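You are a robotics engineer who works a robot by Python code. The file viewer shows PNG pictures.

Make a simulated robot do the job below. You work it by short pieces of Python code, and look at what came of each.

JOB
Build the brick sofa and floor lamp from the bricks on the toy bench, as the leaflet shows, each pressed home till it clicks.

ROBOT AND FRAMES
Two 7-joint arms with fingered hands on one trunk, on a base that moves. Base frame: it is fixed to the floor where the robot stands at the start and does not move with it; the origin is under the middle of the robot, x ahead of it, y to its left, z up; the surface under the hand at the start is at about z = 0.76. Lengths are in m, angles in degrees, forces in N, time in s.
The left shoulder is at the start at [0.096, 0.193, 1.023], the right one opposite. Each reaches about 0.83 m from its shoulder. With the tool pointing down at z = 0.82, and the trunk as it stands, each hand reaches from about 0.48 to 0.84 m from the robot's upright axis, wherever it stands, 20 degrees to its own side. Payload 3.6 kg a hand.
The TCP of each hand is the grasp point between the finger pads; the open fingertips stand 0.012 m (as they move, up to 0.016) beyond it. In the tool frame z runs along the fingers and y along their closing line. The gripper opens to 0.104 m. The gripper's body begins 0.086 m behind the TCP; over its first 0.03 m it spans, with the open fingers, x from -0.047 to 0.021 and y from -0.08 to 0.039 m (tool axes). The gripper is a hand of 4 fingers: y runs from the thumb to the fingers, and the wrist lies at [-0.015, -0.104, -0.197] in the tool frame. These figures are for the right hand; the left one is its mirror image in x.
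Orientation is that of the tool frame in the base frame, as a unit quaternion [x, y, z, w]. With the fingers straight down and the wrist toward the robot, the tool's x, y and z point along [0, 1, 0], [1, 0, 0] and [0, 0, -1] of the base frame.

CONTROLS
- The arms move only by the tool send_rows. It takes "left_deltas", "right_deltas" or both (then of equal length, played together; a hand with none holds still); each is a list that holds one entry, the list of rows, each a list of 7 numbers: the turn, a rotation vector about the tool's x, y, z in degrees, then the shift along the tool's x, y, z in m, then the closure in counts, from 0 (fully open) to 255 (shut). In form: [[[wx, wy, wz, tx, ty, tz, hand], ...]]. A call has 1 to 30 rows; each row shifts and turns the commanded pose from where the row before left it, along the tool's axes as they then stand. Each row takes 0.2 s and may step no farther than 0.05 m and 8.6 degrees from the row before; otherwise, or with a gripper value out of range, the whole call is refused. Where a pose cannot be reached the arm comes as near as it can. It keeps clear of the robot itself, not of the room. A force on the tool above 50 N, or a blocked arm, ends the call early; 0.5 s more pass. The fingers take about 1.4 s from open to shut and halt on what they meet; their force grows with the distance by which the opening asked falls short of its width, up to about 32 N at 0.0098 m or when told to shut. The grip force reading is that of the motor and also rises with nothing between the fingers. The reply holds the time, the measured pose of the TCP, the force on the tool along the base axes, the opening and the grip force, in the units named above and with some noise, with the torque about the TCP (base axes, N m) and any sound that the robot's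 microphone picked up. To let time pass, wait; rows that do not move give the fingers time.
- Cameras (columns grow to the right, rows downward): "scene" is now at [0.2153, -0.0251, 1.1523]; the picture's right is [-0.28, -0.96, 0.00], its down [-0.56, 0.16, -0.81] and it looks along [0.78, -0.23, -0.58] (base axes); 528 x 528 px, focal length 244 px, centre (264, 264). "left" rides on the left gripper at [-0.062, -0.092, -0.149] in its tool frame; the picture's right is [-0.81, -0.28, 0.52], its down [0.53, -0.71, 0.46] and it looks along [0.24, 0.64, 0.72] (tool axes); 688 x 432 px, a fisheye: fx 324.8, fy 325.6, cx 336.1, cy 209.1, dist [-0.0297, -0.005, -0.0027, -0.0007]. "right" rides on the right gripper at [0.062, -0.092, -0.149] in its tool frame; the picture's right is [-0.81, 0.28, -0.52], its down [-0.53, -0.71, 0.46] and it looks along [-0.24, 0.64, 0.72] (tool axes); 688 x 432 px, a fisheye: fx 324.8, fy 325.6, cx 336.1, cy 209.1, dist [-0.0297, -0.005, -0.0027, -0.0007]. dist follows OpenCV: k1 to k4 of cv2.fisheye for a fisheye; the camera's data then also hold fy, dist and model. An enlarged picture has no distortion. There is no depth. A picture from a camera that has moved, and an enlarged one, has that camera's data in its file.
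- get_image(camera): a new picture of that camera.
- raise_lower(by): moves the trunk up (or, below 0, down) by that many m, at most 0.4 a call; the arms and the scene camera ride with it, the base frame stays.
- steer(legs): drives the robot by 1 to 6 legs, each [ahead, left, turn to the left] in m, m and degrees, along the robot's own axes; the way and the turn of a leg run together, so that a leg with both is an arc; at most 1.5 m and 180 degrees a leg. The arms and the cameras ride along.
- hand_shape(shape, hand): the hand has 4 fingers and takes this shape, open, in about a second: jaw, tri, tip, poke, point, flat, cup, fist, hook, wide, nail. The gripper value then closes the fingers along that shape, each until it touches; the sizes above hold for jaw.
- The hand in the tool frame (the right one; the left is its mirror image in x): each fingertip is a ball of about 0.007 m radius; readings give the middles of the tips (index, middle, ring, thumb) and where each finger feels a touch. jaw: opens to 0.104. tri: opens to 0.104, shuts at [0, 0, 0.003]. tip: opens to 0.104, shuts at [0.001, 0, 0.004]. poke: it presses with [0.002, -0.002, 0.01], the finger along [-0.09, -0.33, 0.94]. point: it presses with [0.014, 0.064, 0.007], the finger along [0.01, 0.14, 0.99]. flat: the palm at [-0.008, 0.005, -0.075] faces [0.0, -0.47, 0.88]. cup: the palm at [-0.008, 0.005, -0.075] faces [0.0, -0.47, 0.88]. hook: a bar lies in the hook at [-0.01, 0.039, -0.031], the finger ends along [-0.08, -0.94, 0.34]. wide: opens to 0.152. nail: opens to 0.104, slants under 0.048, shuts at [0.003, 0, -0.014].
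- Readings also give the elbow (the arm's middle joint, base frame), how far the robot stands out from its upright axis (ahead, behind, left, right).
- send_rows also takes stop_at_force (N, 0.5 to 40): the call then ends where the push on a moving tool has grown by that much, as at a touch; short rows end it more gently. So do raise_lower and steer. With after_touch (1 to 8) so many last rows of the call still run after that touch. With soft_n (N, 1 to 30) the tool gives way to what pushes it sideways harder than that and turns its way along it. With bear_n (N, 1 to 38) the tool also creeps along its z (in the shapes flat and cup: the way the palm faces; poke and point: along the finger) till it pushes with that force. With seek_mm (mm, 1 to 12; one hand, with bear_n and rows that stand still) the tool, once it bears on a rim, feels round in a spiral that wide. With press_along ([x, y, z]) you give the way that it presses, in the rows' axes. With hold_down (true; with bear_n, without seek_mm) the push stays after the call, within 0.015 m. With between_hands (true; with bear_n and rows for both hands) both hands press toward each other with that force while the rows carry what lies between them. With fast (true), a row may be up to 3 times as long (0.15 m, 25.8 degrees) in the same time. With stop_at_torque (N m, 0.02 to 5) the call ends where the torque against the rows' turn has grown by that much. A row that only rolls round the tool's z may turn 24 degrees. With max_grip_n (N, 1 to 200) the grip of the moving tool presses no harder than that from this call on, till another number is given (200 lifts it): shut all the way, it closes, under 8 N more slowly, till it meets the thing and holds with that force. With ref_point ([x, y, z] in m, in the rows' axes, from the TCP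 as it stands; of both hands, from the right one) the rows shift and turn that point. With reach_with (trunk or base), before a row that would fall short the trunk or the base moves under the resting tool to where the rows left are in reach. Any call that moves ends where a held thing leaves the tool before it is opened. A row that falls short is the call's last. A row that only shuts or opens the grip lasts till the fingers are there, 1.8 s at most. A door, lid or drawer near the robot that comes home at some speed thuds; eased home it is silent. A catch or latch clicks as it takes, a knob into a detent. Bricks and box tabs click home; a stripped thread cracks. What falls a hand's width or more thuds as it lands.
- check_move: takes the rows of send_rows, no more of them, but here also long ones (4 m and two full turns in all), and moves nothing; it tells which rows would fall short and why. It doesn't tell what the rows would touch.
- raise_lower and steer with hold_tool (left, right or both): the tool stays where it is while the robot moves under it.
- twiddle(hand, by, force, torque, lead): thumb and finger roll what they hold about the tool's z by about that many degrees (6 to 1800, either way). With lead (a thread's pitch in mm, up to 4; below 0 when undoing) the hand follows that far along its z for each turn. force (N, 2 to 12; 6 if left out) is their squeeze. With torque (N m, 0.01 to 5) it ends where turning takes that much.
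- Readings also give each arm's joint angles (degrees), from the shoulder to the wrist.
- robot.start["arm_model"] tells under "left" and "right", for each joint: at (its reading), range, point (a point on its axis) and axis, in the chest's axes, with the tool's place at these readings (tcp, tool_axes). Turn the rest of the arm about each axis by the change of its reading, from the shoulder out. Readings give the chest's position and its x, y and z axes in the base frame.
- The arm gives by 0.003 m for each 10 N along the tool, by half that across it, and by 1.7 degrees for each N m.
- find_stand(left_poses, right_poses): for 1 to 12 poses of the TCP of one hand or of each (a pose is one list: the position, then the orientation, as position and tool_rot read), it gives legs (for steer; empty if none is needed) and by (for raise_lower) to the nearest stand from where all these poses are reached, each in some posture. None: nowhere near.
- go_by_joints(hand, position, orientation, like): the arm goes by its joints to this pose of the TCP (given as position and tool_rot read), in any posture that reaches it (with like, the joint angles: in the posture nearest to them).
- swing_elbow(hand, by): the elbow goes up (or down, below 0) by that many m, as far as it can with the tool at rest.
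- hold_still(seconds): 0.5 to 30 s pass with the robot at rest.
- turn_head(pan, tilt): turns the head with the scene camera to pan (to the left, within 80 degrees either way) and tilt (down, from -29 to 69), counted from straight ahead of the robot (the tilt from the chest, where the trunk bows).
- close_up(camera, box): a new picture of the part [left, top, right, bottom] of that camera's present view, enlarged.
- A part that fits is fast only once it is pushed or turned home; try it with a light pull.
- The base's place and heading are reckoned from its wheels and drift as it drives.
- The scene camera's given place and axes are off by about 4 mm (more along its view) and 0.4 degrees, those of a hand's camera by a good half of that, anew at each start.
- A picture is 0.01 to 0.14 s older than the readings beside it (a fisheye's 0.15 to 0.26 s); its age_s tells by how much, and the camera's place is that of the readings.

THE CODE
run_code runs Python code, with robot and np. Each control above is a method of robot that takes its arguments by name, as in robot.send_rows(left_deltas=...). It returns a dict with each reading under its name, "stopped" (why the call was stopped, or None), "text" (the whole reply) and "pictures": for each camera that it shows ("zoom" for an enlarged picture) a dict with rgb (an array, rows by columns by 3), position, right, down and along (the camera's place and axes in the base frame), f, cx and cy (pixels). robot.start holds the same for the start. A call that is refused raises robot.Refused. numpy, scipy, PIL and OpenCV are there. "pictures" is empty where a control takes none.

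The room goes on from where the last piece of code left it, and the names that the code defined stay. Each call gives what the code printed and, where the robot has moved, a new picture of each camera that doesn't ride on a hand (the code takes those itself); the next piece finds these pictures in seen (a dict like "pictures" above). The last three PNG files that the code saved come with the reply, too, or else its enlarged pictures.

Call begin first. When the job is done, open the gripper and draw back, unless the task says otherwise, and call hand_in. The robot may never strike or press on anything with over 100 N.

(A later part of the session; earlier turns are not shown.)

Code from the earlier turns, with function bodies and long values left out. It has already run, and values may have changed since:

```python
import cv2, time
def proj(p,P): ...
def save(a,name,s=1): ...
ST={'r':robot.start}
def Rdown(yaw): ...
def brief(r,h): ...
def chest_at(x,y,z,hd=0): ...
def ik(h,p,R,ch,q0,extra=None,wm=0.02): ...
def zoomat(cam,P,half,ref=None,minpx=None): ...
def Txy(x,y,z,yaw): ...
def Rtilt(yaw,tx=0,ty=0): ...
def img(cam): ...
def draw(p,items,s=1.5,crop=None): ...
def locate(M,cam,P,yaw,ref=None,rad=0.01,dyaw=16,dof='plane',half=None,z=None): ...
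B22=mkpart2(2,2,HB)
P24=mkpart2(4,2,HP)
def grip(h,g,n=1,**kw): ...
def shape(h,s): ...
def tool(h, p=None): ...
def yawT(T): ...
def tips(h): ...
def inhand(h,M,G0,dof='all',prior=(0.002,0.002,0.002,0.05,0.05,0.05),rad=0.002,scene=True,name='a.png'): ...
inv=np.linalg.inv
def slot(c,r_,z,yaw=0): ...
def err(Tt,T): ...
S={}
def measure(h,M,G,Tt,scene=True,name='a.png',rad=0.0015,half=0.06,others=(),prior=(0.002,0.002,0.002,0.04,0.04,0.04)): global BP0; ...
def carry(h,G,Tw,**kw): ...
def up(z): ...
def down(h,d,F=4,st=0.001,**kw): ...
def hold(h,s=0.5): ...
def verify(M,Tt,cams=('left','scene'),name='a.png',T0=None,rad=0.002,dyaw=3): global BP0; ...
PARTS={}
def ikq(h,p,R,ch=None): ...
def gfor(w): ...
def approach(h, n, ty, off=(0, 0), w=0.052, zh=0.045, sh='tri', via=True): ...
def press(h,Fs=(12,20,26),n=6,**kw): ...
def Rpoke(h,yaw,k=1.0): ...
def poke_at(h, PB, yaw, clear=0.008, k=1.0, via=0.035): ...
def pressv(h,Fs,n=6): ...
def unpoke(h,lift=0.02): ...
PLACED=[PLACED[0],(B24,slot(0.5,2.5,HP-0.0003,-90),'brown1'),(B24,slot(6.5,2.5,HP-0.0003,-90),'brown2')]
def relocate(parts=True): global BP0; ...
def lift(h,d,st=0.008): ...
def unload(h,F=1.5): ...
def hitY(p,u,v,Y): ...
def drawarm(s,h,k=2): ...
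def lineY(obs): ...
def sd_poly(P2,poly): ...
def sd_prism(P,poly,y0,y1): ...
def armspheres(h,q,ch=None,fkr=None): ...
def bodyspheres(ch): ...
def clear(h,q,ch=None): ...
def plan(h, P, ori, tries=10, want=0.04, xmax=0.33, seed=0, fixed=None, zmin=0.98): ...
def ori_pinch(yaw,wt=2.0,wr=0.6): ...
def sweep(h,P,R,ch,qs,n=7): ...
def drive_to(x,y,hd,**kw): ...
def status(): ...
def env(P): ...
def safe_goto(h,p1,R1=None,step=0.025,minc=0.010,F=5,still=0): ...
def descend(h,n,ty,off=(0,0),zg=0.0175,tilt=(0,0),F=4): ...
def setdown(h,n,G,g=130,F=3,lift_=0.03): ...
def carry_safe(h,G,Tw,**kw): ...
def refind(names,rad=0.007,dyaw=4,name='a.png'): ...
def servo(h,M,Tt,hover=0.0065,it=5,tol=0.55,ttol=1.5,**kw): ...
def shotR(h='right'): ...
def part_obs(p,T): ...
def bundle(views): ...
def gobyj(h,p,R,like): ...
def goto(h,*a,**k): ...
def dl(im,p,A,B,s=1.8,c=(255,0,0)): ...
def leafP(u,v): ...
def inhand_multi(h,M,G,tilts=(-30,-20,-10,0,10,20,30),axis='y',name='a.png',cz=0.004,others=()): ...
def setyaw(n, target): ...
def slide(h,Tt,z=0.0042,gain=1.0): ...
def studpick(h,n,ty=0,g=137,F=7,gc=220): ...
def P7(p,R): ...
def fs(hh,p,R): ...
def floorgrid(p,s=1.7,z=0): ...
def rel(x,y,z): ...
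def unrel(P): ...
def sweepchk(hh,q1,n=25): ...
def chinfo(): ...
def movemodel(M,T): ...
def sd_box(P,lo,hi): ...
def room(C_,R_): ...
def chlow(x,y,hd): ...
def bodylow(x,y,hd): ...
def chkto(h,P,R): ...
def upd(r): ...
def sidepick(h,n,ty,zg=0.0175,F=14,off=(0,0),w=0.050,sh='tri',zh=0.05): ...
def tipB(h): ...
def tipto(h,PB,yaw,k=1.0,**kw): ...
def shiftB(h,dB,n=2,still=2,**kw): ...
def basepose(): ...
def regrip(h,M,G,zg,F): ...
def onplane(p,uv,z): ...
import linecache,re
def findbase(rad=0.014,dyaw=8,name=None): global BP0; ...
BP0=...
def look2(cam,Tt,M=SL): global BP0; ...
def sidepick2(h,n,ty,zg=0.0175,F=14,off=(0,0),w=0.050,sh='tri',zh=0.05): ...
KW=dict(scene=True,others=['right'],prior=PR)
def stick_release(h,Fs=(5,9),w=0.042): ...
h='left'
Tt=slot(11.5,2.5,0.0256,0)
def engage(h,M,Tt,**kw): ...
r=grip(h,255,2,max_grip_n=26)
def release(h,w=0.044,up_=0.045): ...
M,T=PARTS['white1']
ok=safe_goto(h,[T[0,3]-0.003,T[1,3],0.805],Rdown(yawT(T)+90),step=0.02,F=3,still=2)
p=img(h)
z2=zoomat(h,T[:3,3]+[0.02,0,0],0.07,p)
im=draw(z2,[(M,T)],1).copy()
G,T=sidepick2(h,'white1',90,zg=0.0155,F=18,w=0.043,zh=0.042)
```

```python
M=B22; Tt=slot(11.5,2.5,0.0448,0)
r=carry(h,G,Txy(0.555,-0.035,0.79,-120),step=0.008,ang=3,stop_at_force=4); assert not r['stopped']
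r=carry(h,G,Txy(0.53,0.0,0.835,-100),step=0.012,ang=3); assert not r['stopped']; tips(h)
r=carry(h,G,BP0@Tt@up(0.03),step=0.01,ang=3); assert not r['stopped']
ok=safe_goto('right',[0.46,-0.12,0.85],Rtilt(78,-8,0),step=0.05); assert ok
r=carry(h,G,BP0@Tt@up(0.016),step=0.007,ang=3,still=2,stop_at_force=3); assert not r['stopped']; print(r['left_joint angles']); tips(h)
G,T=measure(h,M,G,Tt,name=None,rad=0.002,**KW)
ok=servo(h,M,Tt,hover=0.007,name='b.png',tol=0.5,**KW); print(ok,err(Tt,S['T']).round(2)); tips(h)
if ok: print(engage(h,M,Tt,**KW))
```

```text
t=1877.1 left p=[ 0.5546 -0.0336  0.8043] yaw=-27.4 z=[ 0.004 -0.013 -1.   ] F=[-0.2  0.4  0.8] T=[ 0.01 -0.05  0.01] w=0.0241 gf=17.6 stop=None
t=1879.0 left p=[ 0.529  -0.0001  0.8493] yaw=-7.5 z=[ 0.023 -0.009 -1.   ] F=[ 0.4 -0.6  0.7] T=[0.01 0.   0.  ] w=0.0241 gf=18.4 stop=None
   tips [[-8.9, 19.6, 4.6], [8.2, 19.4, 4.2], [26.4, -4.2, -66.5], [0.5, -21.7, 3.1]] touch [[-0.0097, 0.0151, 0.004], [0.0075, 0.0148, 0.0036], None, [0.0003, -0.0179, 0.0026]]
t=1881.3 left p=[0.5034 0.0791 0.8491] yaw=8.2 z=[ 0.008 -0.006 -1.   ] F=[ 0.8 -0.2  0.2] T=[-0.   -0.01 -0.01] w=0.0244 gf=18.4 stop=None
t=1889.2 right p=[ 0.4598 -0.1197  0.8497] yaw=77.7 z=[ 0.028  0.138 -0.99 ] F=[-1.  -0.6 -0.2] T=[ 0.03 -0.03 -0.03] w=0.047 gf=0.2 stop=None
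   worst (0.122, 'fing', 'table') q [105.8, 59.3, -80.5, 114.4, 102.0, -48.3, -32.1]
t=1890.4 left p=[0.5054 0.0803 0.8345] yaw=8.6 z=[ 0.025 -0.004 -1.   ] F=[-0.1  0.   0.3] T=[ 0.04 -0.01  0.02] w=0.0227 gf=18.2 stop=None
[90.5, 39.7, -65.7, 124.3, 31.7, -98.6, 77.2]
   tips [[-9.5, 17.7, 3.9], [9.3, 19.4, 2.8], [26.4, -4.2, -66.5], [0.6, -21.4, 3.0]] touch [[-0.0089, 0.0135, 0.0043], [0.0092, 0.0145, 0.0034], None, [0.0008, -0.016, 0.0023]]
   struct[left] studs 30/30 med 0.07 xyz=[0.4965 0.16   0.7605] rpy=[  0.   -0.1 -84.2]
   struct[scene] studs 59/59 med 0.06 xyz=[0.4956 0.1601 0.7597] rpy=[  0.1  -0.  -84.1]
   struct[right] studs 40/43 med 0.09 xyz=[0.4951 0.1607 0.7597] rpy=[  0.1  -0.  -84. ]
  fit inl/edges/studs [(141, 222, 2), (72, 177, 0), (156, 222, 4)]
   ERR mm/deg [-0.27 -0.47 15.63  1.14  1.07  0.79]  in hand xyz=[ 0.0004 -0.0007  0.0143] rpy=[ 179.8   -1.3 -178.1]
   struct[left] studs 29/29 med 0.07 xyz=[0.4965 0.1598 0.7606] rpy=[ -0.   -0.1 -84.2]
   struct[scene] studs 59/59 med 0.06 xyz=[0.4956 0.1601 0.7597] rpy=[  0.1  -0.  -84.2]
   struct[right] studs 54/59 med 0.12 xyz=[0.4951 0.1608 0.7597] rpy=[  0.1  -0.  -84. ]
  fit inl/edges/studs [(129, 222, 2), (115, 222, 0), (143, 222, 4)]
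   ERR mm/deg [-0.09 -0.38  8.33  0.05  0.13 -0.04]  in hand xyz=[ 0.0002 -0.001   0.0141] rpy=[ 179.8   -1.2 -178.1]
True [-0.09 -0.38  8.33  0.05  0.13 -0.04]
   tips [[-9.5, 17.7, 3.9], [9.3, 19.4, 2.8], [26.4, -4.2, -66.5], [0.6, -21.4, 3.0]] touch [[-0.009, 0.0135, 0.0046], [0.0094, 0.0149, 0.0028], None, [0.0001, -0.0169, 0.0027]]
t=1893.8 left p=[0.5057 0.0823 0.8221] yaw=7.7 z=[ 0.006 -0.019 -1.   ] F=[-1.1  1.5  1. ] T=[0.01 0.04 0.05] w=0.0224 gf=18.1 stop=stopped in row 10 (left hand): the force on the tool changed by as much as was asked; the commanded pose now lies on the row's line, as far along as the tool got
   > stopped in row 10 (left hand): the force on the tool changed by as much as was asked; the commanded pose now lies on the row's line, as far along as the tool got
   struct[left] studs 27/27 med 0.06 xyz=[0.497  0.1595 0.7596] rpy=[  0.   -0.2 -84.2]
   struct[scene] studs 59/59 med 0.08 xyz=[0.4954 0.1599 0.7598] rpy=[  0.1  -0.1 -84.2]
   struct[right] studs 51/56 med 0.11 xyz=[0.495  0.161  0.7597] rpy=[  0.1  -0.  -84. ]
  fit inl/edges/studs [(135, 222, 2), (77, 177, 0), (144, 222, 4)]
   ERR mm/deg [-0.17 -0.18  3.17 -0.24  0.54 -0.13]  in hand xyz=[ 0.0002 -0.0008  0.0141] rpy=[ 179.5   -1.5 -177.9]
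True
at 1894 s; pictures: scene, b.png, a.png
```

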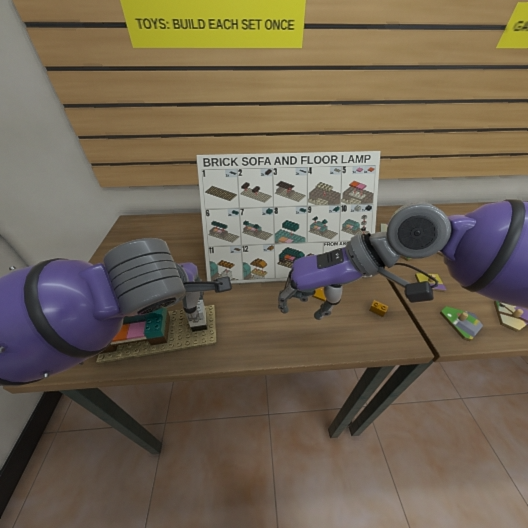

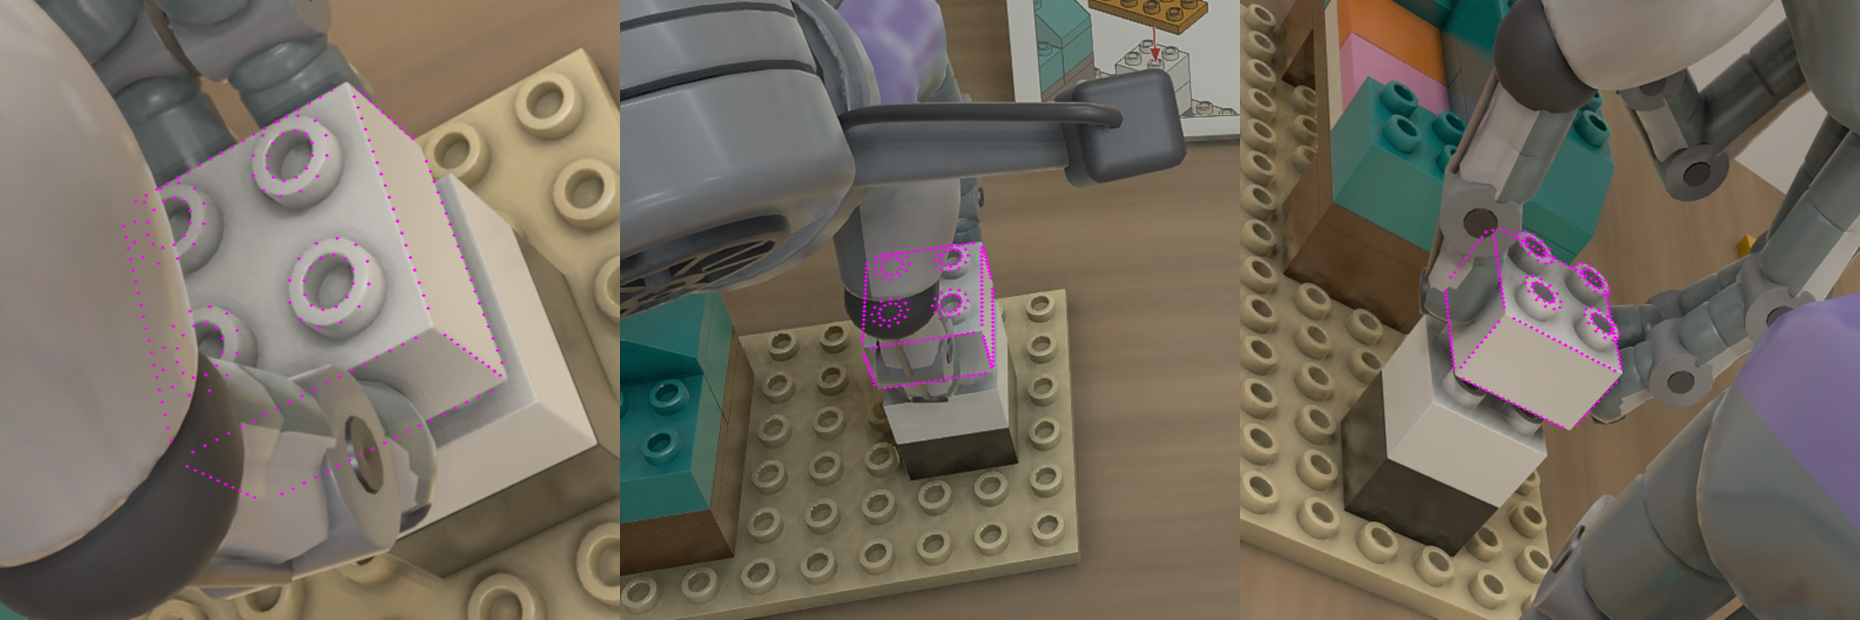

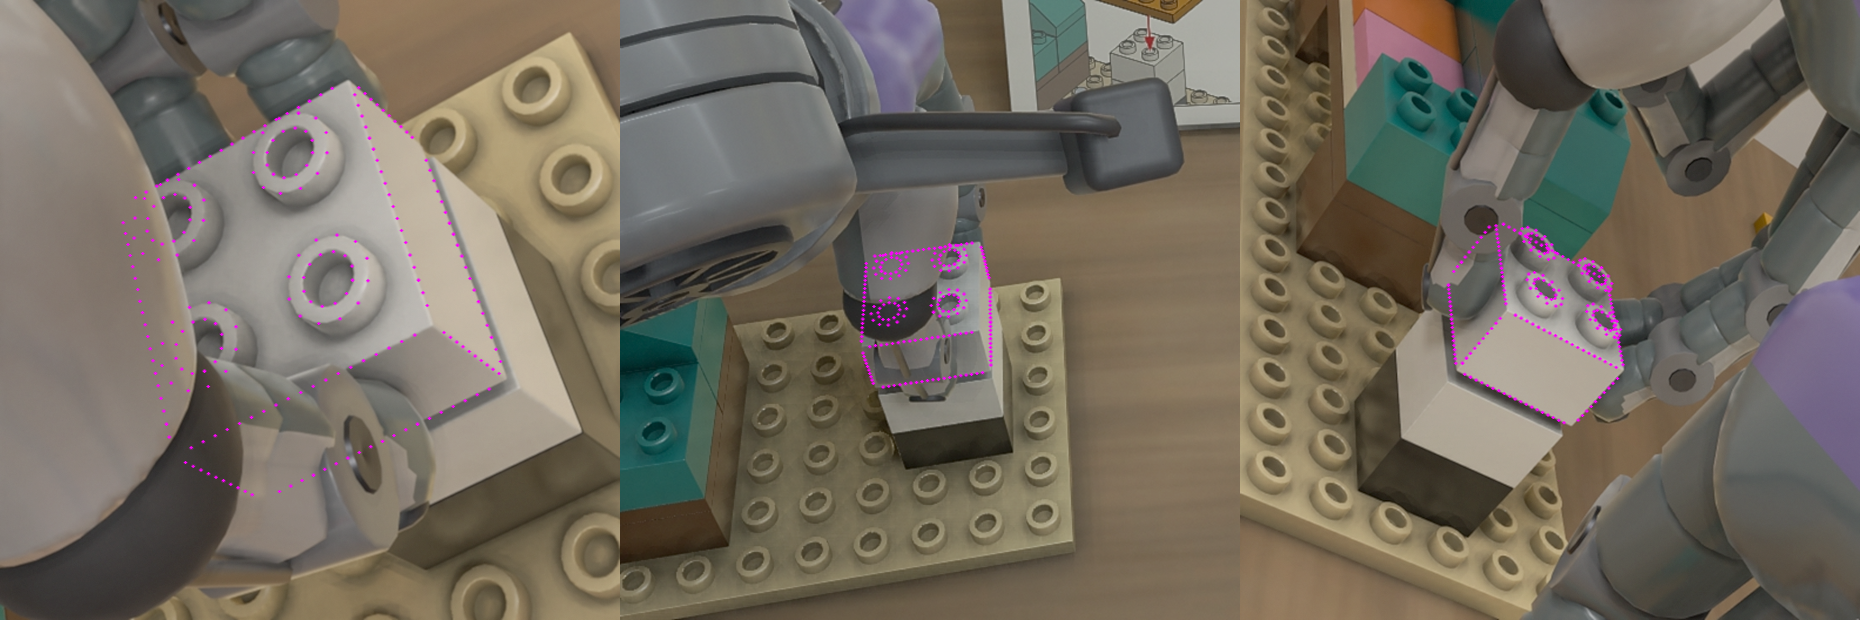

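```python
r=grip(h,255,2,max_grip_n=26); brief(r,h)
ok=pressv(h,(6,11,15,18)); tips(h); print(ok)
if ok:
    release(h)
T=verify(M,Tt,cams=('right','scene'),T0=Tt@up(0 if ok else 0.0015),rad=0.001,dyaw=1)
```

```text
t=1894.4 left p=[0.5056 0.0822 0.8221] yaw=7.7 z=[ 0.006 -0.019 -1.   ] F=[-0.1 -0.3  1.3] T=[0.02 0.02 0.01] w=0.0216 gf=25.9 stop=None
t=1895.8 left p=[0.5038 0.0804 0.8208] yaw=7.7 z=[ 0.012 -0.02  -1.   ] F=[-1.3  0.   5.5] T=[0.01 0.04 0.04] w=0.0214 gf=26.1 stop=None
t=1897.5 left p=[0.5061 0.0821 0.8172] yaw=7.7 z=[ 0.011 -0.022 -1.   ] F=[-2.   0.9  9.1] T=[ 0.   -0.01  0.02] w=0.0214 gf=26.4 stop=None
   > heard: click
   tips [[-8.5, 18.8, 4.1], [8.7, 18.6, 2.6], [26.4, -4.2, -66.5], [1.1, -21.8, 2.2]] touch [[-0.009, 0.014, 0.0045], [0.009, 0.015, 0.003], None, [0.0008, -0.0162, 0.0031]]
True
t=1898.7 left p=[0.5059 0.0823 0.8177] yaw=7.7 z=[ 0.007 -0.02  -1.   ] F=[-1.  -0.   2.6] T=[ 0.03 -0.04 -0.01] w=0.0211 gf=26.2 stop=None
t=1900.5 left p=[0.5059 0.0823 0.8168] yaw=7.7 z=[ 0.006 -0.022 -1.   ] F=[ 0.3 -0.5 -0.6] T=[-0.01 -0.04 -0.01] w=0.0448 gf=0.0 stop=None
t=1901.6 left p=[0.5055 0.0801 0.8307] yaw=7.7 z=[ 0.006 -0.022 -1.   ] F=[ 0.8 -1.2  0.8] T=[ 0.02 -0.01  0.  ] w=0.0448 gf=0.1 stop=None
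t=1903.2 left p=[0.5052 0.0805 0.8742] yaw=7.7 z=[ 0.006 -0.022 -1.   ] F=[0.3 0.  0.6] T=[ 0.    0.01 -0.02] w=0.0448 gf=0.0 stop=None
   struct[right] studs 56/57 med 0.08 xyz=[0.4949 0.1608 0.7596] rpy=[  0.1  -0.  -84.1]
   struct[scene] studs 70/70 med 0.08 xyz=[0.4953 0.1598 0.7599] rpy=[  0.1  -0.  -84.3]
  fit inl/edges/studs [(182, 222, 4), (136, 222, 2)]
   VERIFY [-0.19  0.16 -0.11  0.07  0.25 -0.41]
at 1903 s; pictures: scene, a.png
```

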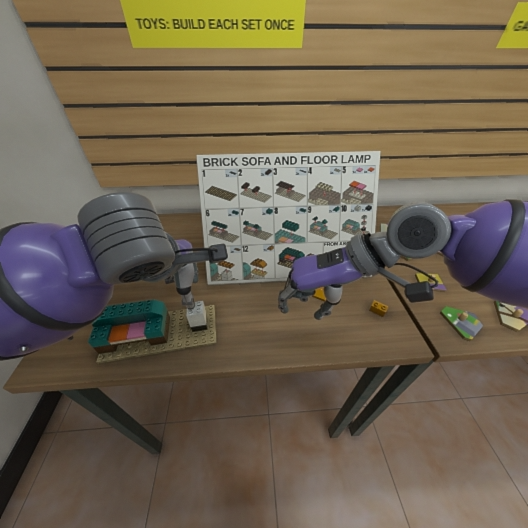

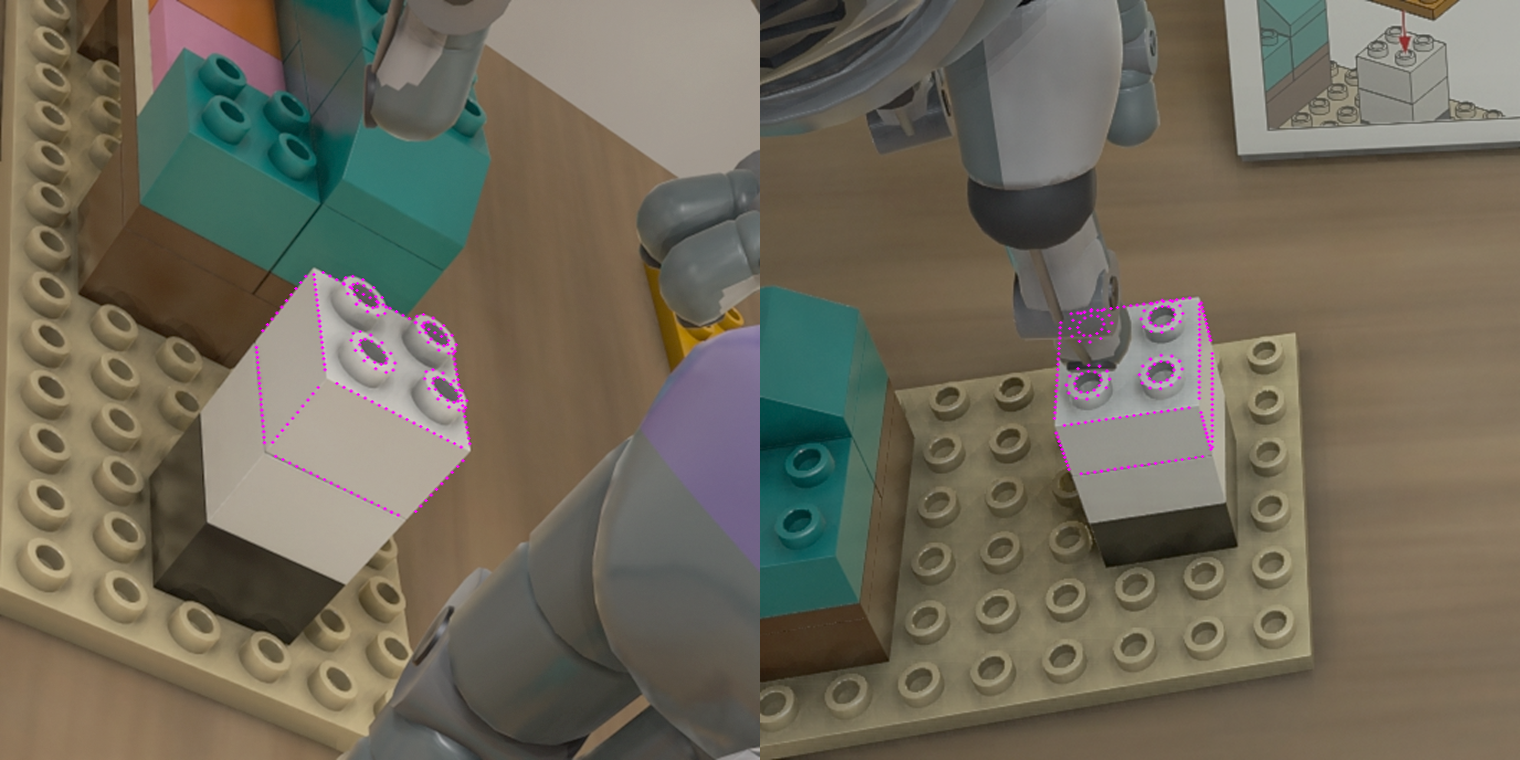

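```python
PLACED.append((B22,Tt,'white1')); PARTS.pop('white1')
ql=np.array(ST['r']['left_joint angles']); qr=np.array(ST['r']['right_joint angles'])
for st_ in [(-0.007,-0.023),(0.06,-0.02),(0.09,0.0),(0.12,0.0),(0.09,0.04),(0.06,0.04)]:
    c_=chest_at(st_[0],st_[1],1.10,0)
    q,e,m=ik('left',np.array([0.673,0.305,0.78]),Rdown(-87),c_,ql); q2,e2,m2=ik('left',np.array([0.504,0.081,0.85]),Rdown(-84),c_,q); q3,e3,m3=ik('right',np.array([0.47,-0.12,0.86]),Rtilt(78,-8,0),c_,qr)
    print(st_,q.round(0),round(e,4),round(m),q2.round(0),round(m2),clear('left',q2,c_),'| R',q3.round(0),round(m3))
```

```text
(-0.007, -0.023) [ 109.   26.  -76.   11.  114.  -82. -107.] 0.039 9 [101.  48. -70.  99. 100. -67. -39.] 45 (0.118, 'fing', 'table') | R [106.  58. -80. 112. 104. -50. -33.] 32
(0.06, -0.02) [ 110.   35.  -94.   23.  133.  -85. -104.] 0.0 21 [113.  57. -88. 116. 102. -54. -31.] 28 (0.118, 'fing', 'table') | R [107.  67. -84. 127.  99. -45. -25.] 17
(0.09, 0.0) [101.  47. -73.  52. 115. -80. -89.] 0.0 35 [105.  57. -79. 123.  94. -58. -22.] 21 (0.118, 'fing', 'table') | R [105.  74. -83. 133. 100. -45. -27.] 11
(0.12, 0.0) [ 97.  54. -70.  65. 114. -78. -84.] 0.0 37 [100.  59. -75. 130.  90. -59. -17.] 14 (0.118, 'fing', 'table') | R [103.  77. -83. 139.  96. -44. -24.] 5
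(0.09, 0.04) [108.  47. -88.  59. 124. -72. -85.] 0.0 40 [117.  50. -94. 123.  93. -49. -14.] 21 (0.118, 'fing', 'table') | R [103.  80. -81. 131. 108. -47. -39.] 13
(0.06, 0.04) [110.  39. -92.  44. 128. -75. -91.] 0.0 36 [117.  47. -93. 116.  97. -50. -20.] 28 (0.118, 'fing', 'table') | R [105.  76. -82. 124. 110. -48. -41.] 20
at 1903 s; pictures: none, as the robot has not moved
```

```python
ok=safe_goto('left',[0.53,0.27,0.90],Rdown(-60),step=0.05); assert ok
ok=safe_goto('right',[0.40,-0.26,0.90],Rtilt(70,-8,0),step=0.05); assert ok
shape('left','tip'); grip('left',137,2)
r=drive_to(0.095,0.01,0); status()
findbase(rad=0.012,dyaw=3)
refind(['amberP'],rad=0.01)
```

```text
t=1915.7 left p=[0.5313 0.2697 0.8987] yaw=-59.8 z=[-0.001 -0.003 -1.   ] F=[ 0.2 -0.9  0.1] T=[-0.04  0.03 -0.01] w=0.0448 gf=0.0 stop=None
   worst (0.118, 'fing', 'leaf') q [93.2, 65.4, -48.8, 92.6, 101.2, -74.4, -38.6]
t=1923.9 right p=[ 0.4015 -0.2609  0.9011] yaw=69.9 z=[ 0.05  0.13 -0.99] F=[ 0.1 -0.   1.7] T=[ 0.03 -0.01 -0.01] w=0.047 gf=0.1 stop=None
   worst (0.134, 'fing', 'table') q [103.4, 88.4, -72.1, 123.1, 119.0, -53.6, -46.0]
base [0.0901 0.0109 0.1   ] None [0.59, 0.28, 0.537, 0.569]
   left [0.6264 0.3042 0.9002] [93.2, 65.4, -48.9, 92.7, 101.1, -74.4, -38.4] (0.166, 'fing', 'table')
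   right [ 0.4952 -0.2248  0.9012] [103.5, 88.3, -72.1, 123.0, 119.0, -53.8, -45.9] (0.152, 'fing', 'leaf')
   body [0.3917 0.4016 0.5581 0.2605] [0.1578 0.0104 1.1018]
   struct[scene] studs 55/55 med 0.08 xyz=[0.495  0.1592 0.76  ] rpy=[ -0.   -0.  -84.3]
   base moved xyz=[ 0.0006 -0.0004  0.    ] rpy=[ 0.  0. -0.]  now xyz=[0.495  0.1592 0.7597] rpy=[  0.    0.  -84.3]
amberP   fit inl/edges/studs [(224, 279, 8)]
   xyz=[0.6734 0.3043 0.7597] rpy=[  0.    0.  -87.1] 23.6
at 1928 s; pictures: scene, a.png
```

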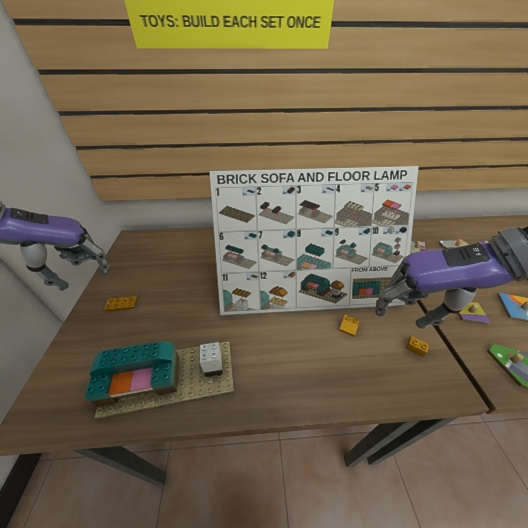

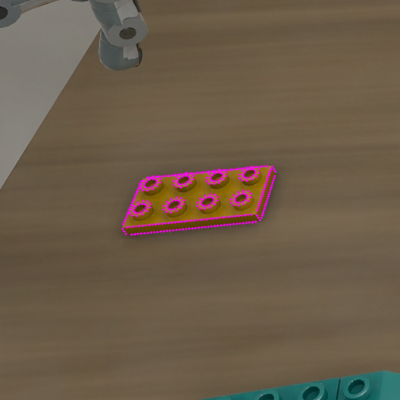

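```python
h='left'; M,T=PARTS['amberP']
ok=safe_goto(h,[T[0,3],T[1,3],0.835],Rdown(yawT(T)),step=0.04); assert ok
G,T=studpick('left','amberP',g=137); print(ST['r']['left_joint angles'])
```

```text
t=1933.4 left p=[0.6736 0.3026 0.8338] yaw=-87.2 z=[-0.004  0.001 -1.   ] F=[-0.4  0.9 -1. ] T=[ 0.02 -0.01  0.01] w=0.0483 gf=0.0 stop=None
   worst (0.102, 'fing', 'table') q [98.0, 45.8, -52.0, 59.3, 101.6, -90.4, -78.5]
t=1935.6 left p=[0.674  0.3034 0.794 ] yaw=-86.7 z=[-0.002  0.001 -1.   ] F=[-0.2  0.9  0.4] T=[ 0.02 -0.    0.  ] w=0.0483 gf=0.0 stop=None
  fit inl/edges/studs [(238, 279, 7)]
   xyz=[0.6739 0.3047 0.7597] rpy=[  0.    0.  -87.1] 21.9
t=1936.8 left p=[0.6732 0.3039 0.7832] yaw=-87.2 z=[-0.002  0.001 -1.   ] F=[0.3 0.3 0.4] T=[0.   0.   0.01] w=0.0483 gf=0.1 stop=None
t=1939.2 left p=[0.6725 0.304  0.7777] yaw=-87.2 z=[-0.001  0.004 -1.   ] F=[-0.3  0.8  1.9] T=[ 0.04 -0.04 -0.01] w=0.0479 gf=0.0 stop=stopped in row 10 (left hand): the force on the tool changed by as much as was asked; the commanded pose now lies on the row's line, as far along as the tool got
   > stopped in row 10 (left hand): the force on the tool changed by as much as was asked; the commanded pose now lies on the row's line, as far along as the tool got
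t=1940.1 left p=[0.673  0.3042 0.776 ] yaw=-87.2 z=[-0.001  0.004 -1.   ] F=[-0.3 -0.1  2. ] T=[-0.02  0.    0.  ] w=0.0485 gf=0.2 stop=None
   tips [[-0.7, 30.8, 4.6], [8.1, -4.7, -46.7], [24.5, -6.6, -54.8], [-0.2, -32.4, 2.8]] touch [[0.0005, 0.0312, 0.01], None, None, [-0.0002, -0.0302, 0.0082]]
  fit inl/edges/studs [(205, 279, 6)]
   world xyz=[0.6748 0.3043 0.7588] rpy=[  0.   -0.  -87.1] in hand xyz=[0.0004 0.0006 0.0176] rpy=[-180.     0.2   89.8]
t=1941.2 left p=[0.6731 0.3042 0.7763] yaw=-87.3 z=[ 0.  0. -1.] F=[1.3 1.  4.4] T=[-0.05  0.01  0.  ] w=0.0451 gf=6.9 stop=None
t=1943.0 left p=[0.6733 0.3041 0.79  ] yaw=-87.3 z=[-0.002  0.001 -1.   ] F=[-0.4  0.  -0.1] T=[ 0.02 -0.   -0.01] w=0.0379 gf=4.4 stop=None
   tips [[-0.9, 23.3, 3.8], [8.1, -1.8, -56.0], [24.8, -5.1, -62.9], [-0.2, -27.0, 1.3]] touch [[0.0004, 0.0239, 0.0114], None, None, [-0.0017, -0.0288, 0.0106]]
  fit inl/edges/studs [(230, 279, 4)]
   world xyz=[0.6739 0.3056 0.7681] rpy=[  5.1   0.  -87.8] in hand xyz=[ 0.0017 -0.0007  0.0206] rpy=[-174.9    0.2   90.4]
[93.7, 44.1, -51.2, 56.1, 99.9, -87.3, -83.0]
at 1943 s; pictures: scene, b.png, a.png
```

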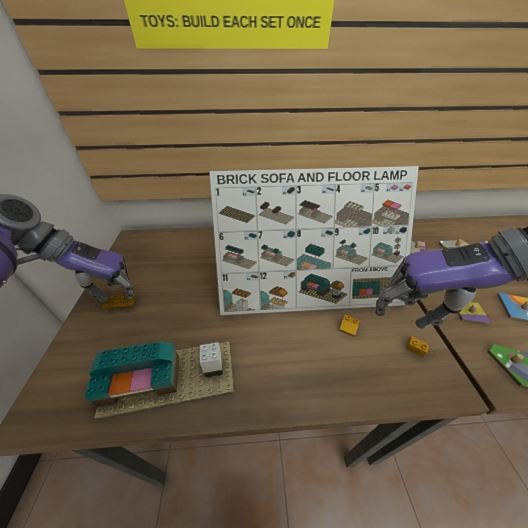

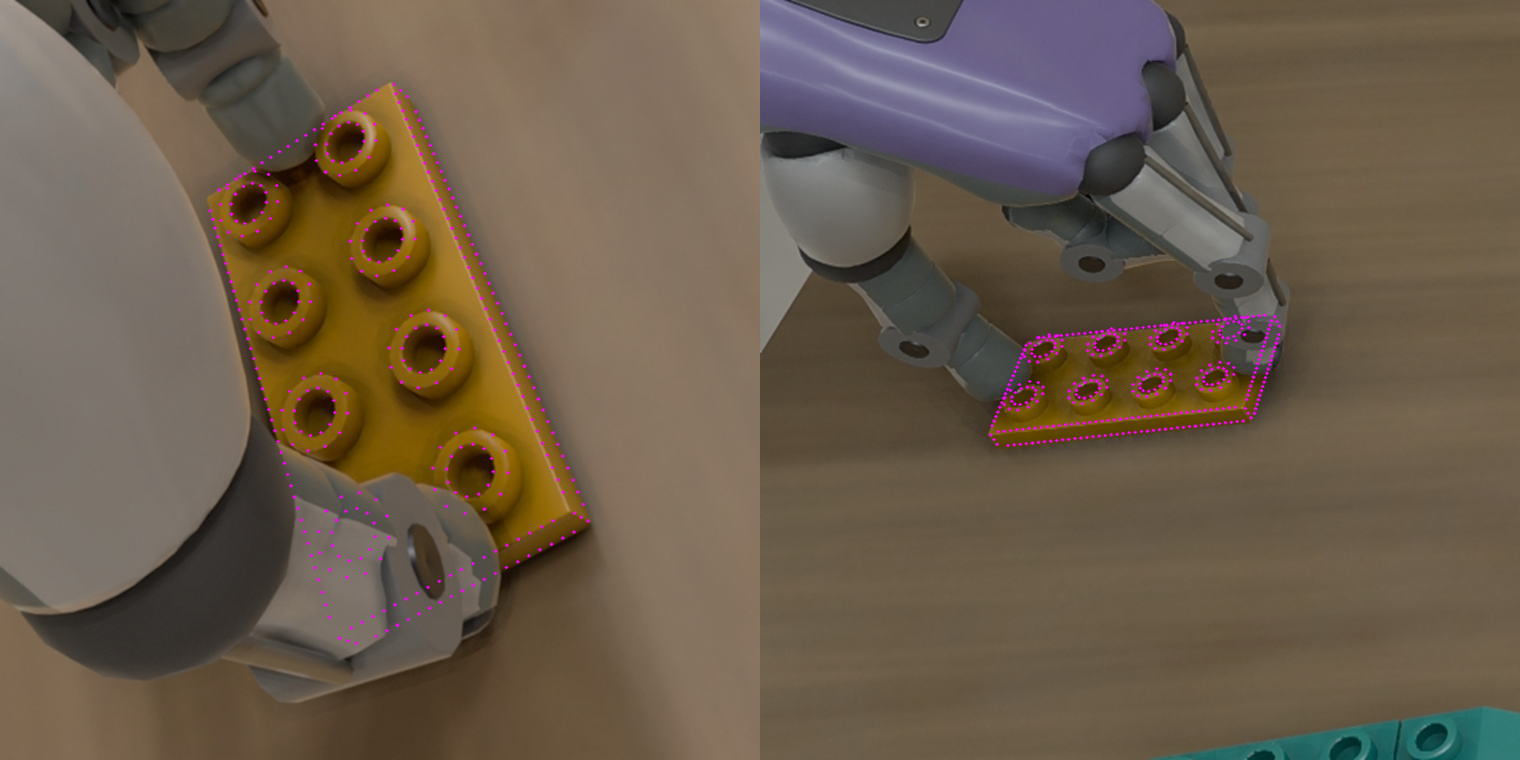

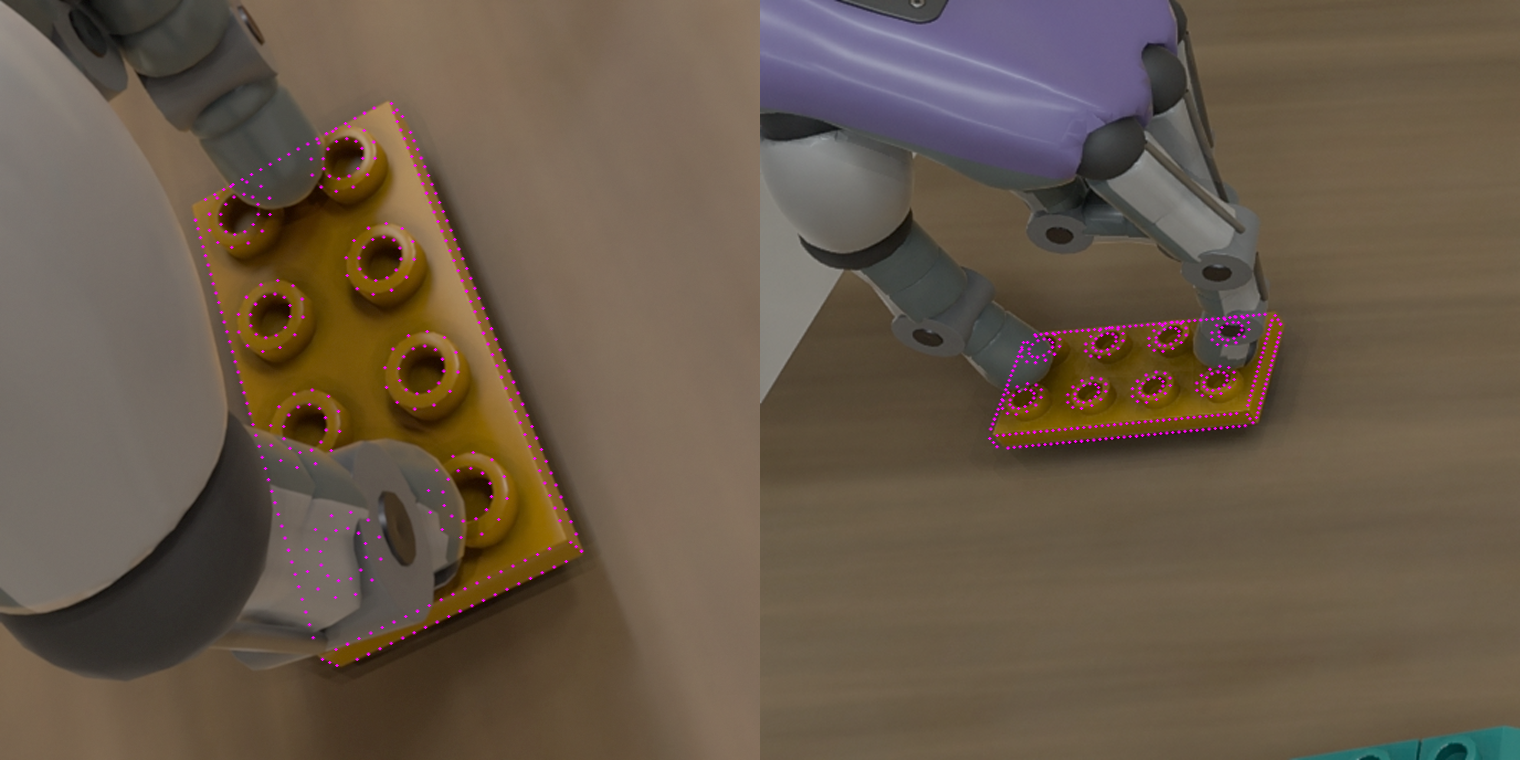

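```python
M=P24
r=hold(h,12); tips(h); G,T=inhand(h,M,G,rad=0.001,name=None)
r=carry(h,G,Txy(0.63,0.25,0.775,-85),step=0.008,ang=2,still=2); tips(h)
G,T=inhand(h,M,G,rad=0.001,name=None)
r=carry(h,G,Txy(0.61,0.19,0.78,-85),step=0.008,ang=2,still=2); tips(h); status()
G,T=inhand(h,M,G,rad=0.001)
```

```text
t=1955.0 left p=[0.6733 0.3041 0.7899] yaw=-87.3 z=[-0.002  0.001 -1.   ] F=[-0.2 -0.3  1. ] T=[-0.    0.01 -0.01] w=0.0119 gf=0.1 stop=None
   tips [[-1.0, 14.9, 5.3], [8.9, -4.5, -47.1], [25.1, -7.5, -55.8], [-0.2, -15.3, 2.9]] touch None
  fit inl/edges/studs [(135, 279, 2)]
   world xyz=[0.6742 0.3061 0.7646] rpy=[  3.8  -4.  -89.1] in hand xyz=[ 0.002  -0.0011  0.0241] rpy=[-176.1    4.2   91.7]
stopped in row 2 (left hand): the held thing left the tool; the commanded pose is now the measured one
Traceback (most recent call last):
  File "code29", line 65, in carry
    Tg=Tw@inv(G); return goto(h,Tg[:3,3],Rot.from_matrix(Tg[:3,:3]),**kw)
                         ~~~~^^^^^^^^^^^^^^^^^^^^^^^^^^^^^^^^^^^^^^^^^^^^
  File "code97", line 4, in goto
    r=_goto(h,*a,**k)
  File "code3", line 34, in goto
    r=upd(robot.send_rows(**{h+'_deltas':[rows[:30]]},**kw)); rows=rows[30:]
  File "code179", line 4, in upd
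    if r.get('stopped') and 'left the tool' in r['stopped'] and not S.get('allow_loss'): print(r['stopped']); raise RuntimeError('held thing left the tool')
                                                                                                              ^^^^^^^^^^^^^^^^^^^^^^^^^^^^^^^^^^^^^^^^^^^^^^
RuntimeError: held thing left the tool
at 1956 s; pictures: scene, 3305_zoom.png
```

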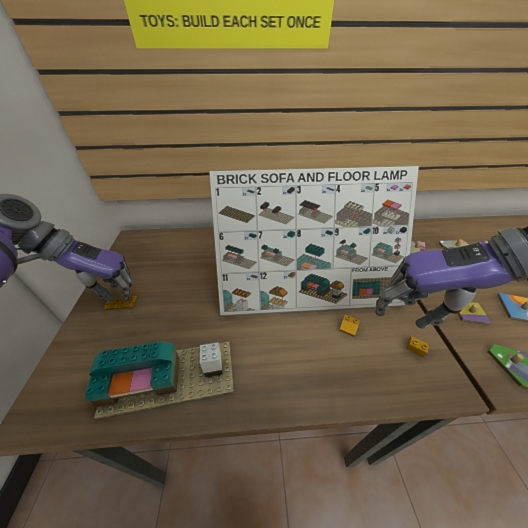

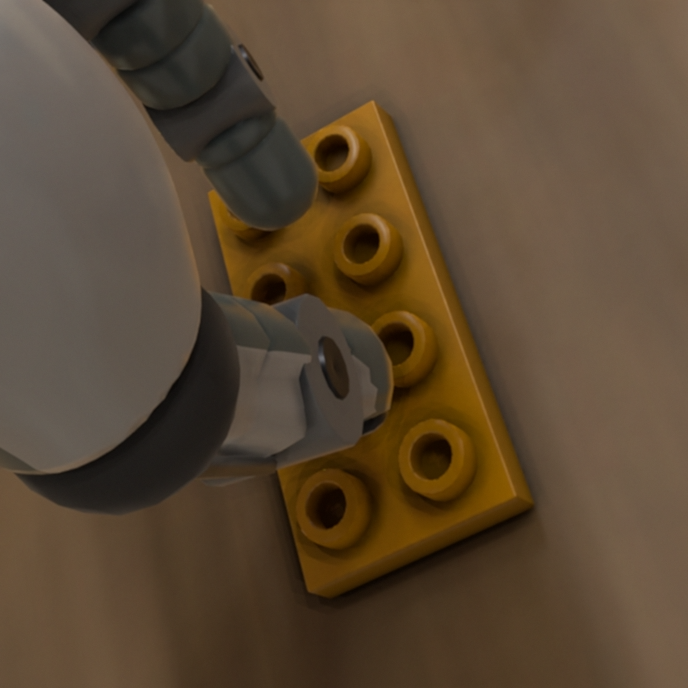

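```python
r=grip('left',137,2,max_grip_n=20); lift('left',0.02)
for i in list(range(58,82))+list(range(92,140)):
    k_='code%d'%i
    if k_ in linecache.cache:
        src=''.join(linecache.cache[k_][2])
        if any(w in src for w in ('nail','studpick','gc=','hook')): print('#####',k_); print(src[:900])
```

```text
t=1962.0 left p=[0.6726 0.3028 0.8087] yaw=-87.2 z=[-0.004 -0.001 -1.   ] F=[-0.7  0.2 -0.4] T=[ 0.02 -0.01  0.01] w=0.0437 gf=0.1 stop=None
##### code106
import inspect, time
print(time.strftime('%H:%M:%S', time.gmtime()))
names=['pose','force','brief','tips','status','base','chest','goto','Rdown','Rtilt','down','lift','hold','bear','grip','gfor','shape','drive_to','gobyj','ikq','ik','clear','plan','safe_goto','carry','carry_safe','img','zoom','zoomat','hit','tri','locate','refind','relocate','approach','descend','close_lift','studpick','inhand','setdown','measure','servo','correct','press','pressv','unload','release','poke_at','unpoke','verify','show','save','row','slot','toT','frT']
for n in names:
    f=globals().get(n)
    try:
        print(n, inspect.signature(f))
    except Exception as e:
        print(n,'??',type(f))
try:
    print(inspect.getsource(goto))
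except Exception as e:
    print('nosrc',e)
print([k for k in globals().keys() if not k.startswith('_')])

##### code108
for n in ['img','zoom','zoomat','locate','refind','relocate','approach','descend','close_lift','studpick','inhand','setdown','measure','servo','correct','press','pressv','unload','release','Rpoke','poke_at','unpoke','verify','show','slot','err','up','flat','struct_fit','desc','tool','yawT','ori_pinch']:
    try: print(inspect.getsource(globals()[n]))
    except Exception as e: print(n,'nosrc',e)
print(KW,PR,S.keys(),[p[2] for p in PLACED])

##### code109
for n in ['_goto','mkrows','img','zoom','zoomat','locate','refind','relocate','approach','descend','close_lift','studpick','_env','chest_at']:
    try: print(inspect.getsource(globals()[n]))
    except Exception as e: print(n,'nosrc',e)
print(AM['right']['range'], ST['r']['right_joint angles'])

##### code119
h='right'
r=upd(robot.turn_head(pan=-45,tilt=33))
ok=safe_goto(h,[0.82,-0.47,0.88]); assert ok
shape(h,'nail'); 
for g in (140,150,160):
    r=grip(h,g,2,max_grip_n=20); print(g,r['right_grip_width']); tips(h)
at 1962 s; pictures: scene
```

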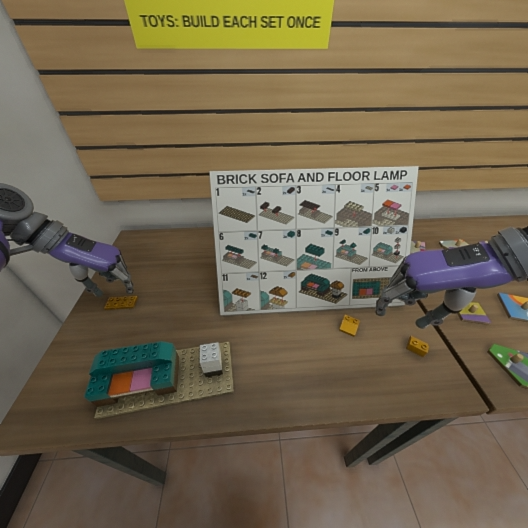

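```python
h='left'
ok=safe_goto(h,[0.70,0.32,0.87],Rdown(-20),step=0.05); assert ok
r=drive_to(0.0,-0.02,0); status()
findbase(rad=0.012,dyaw=3)
ok=safe_goto(h,[0.66,0.36,0.86],Rdown(3),step=0.05); assert ok
shape(h,'tri'); grip(h,gfor(0.044),2,max_grip_n=20)
M,T=PARTS['amberP']; p=img(h); T,z_=locate(M,h,T[:3,3],yawT(T),p,rad=0.008,dyaw=6); PARTS['amberP']=(M,T)
T,z_=approach(h,'amberP',90,w=0.044,zh=0.033); print(ST['r']['left_joint angles']); tips(h)
r=descend(h,'amberP',90,zg=0.016,tilt=(-1.5,0))
r=down(h,0.009,2); tips(h)
G,T=inhand(h,M,inv(tool(h))@T,dof='plane',prior=None)
```

```text
t=1972.6 left p=[0.7019 0.3204 0.87  ] yaw=-19.9 z=[ 0.001 -0.001 -1.   ] F=[-0.1 -0.5  0.8] T=[-0.    0.01 -0.01] w=0.0435 gf=0.1 stop=None
   worst (0.083, 'fing', 'table') q [91.8, 59.3, -49.7, 90.7, 71.5, -65.4, 4.7]
base [ 0.0037 -0.022   0.    ] None [0.657, 0.28, 0.522, 0.569]
   left [0.6135 0.2905 0.871 ] [91.8, 59.3, -49.7, 90.8, 71.4, -65.4, 4.9] (0.139, 'fing', 'table')
   right [ 0.4072 -0.2553  0.8993] [103.6, 88.4, -71.9, 123.1, 119.1, -53.9, -45.8] (0.173, 'fing', 'table')
   body [0.4683 0.477  0.6465 0.3337] [ 0.0692 -0.0187  1.1014]
   struct[scene] studs 55/55 med 0.08 xyz=[0.496  0.1593 0.7598] rpy=[  0.   -0.  -84.3]
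   base moved xyz=[-0.     0.001  0.   ] rpy=[ 0.  0. -0.]  now xyz=[0.496  0.1593 0.7597] rpy=[  0.    0.  -84.3]
t=1979.4 left p=[0.6608 0.3584 0.859 ] yaw=2.7 z=[ 0.  0. -1.] F=[-0.2  0.4  0.2] T=[ 0.02 -0.04 -0.02] w=0.0435 gf=0.1 stop=None
   worst (0.128, 'fing', 'table') q [94.6, 54.1, -49.9, 76.2, 58.8, -65.8, 18.4]
  fit inl/edges/studs [(244, 247, 8)]
   xyz=[0.6775 0.3043 0.7597] rpy=[  0.   0. -90.] 23.5
t=1984.4 left p=[0.6786 0.3047 0.7919] yaw=-0.0 z=[-0.001  0.003 -1.   ] F=[ 0.  -0.5  0. ] T=[-0.01 -0.04 -0.02] w=0.0443 gf=0.0 stop=None
  fit inl/edges/studs [(191, 279, 6)]
   xyz=[0.6784 0.3048 0.7597] rpy=[  0.   0. -90.] 19.1
[91.1, 46.7, -53.7, 72.7, 53.3, -59.1, 21.5]
   tips [[-9.0, 29.8, 4.3], [9.3, 29.2, 4.3], [24.6, -7.6, -55.5], [0.0, -30.2, 2.6]] touch None
t=1985.8 left p=[0.6782 0.3058 0.7742] yaw=-0.0 z=[ 0.027 -0.003 -1.   ] F=[-0.1  0.2  0. ] T=[ 0.02 -0.   -0.01] w=0.0443 gf=0.0 stop=None
t=1987.3 left p=[0.6783 0.3059 0.7727] yaw=-0.0 z=[ 0.027 -0.003 -1.   ] F=[0.4 0.4 0.4] T=[-0.    0.01  0.  ] w=0.0443 gf=0.1 stop=stopped in row 5 (left hand): the force on the tool changed by as much as was asked; the commanded pose now lies on the row's line, as far along as the tool got
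   > stopped in row 5 (left hand): the force on the tool changed by as much as was asked; the commanded pose now lies on the row's line, as far along as the tool got
   tips [[-9.0, 29.8, 4.3], [9.3, 29.2, 4.3], [24.6, -7.6, -55.5], [0.0, -30.2, 2.6]] touch [None, None, None, [-0.0045, -0.0341, 0.0122]]
  fit inl/edges/studs [(180, 279, 6)]
   world xyz=[0.6784 0.3039 0.7609] rpy=[ -0.1  -0.  -90. ] in hand xyz=[-0.0004 -0.001   0.013 ] rpy=[178.5  -0.2 180. ]
at 1987 s; pictures: scene, a.png
```

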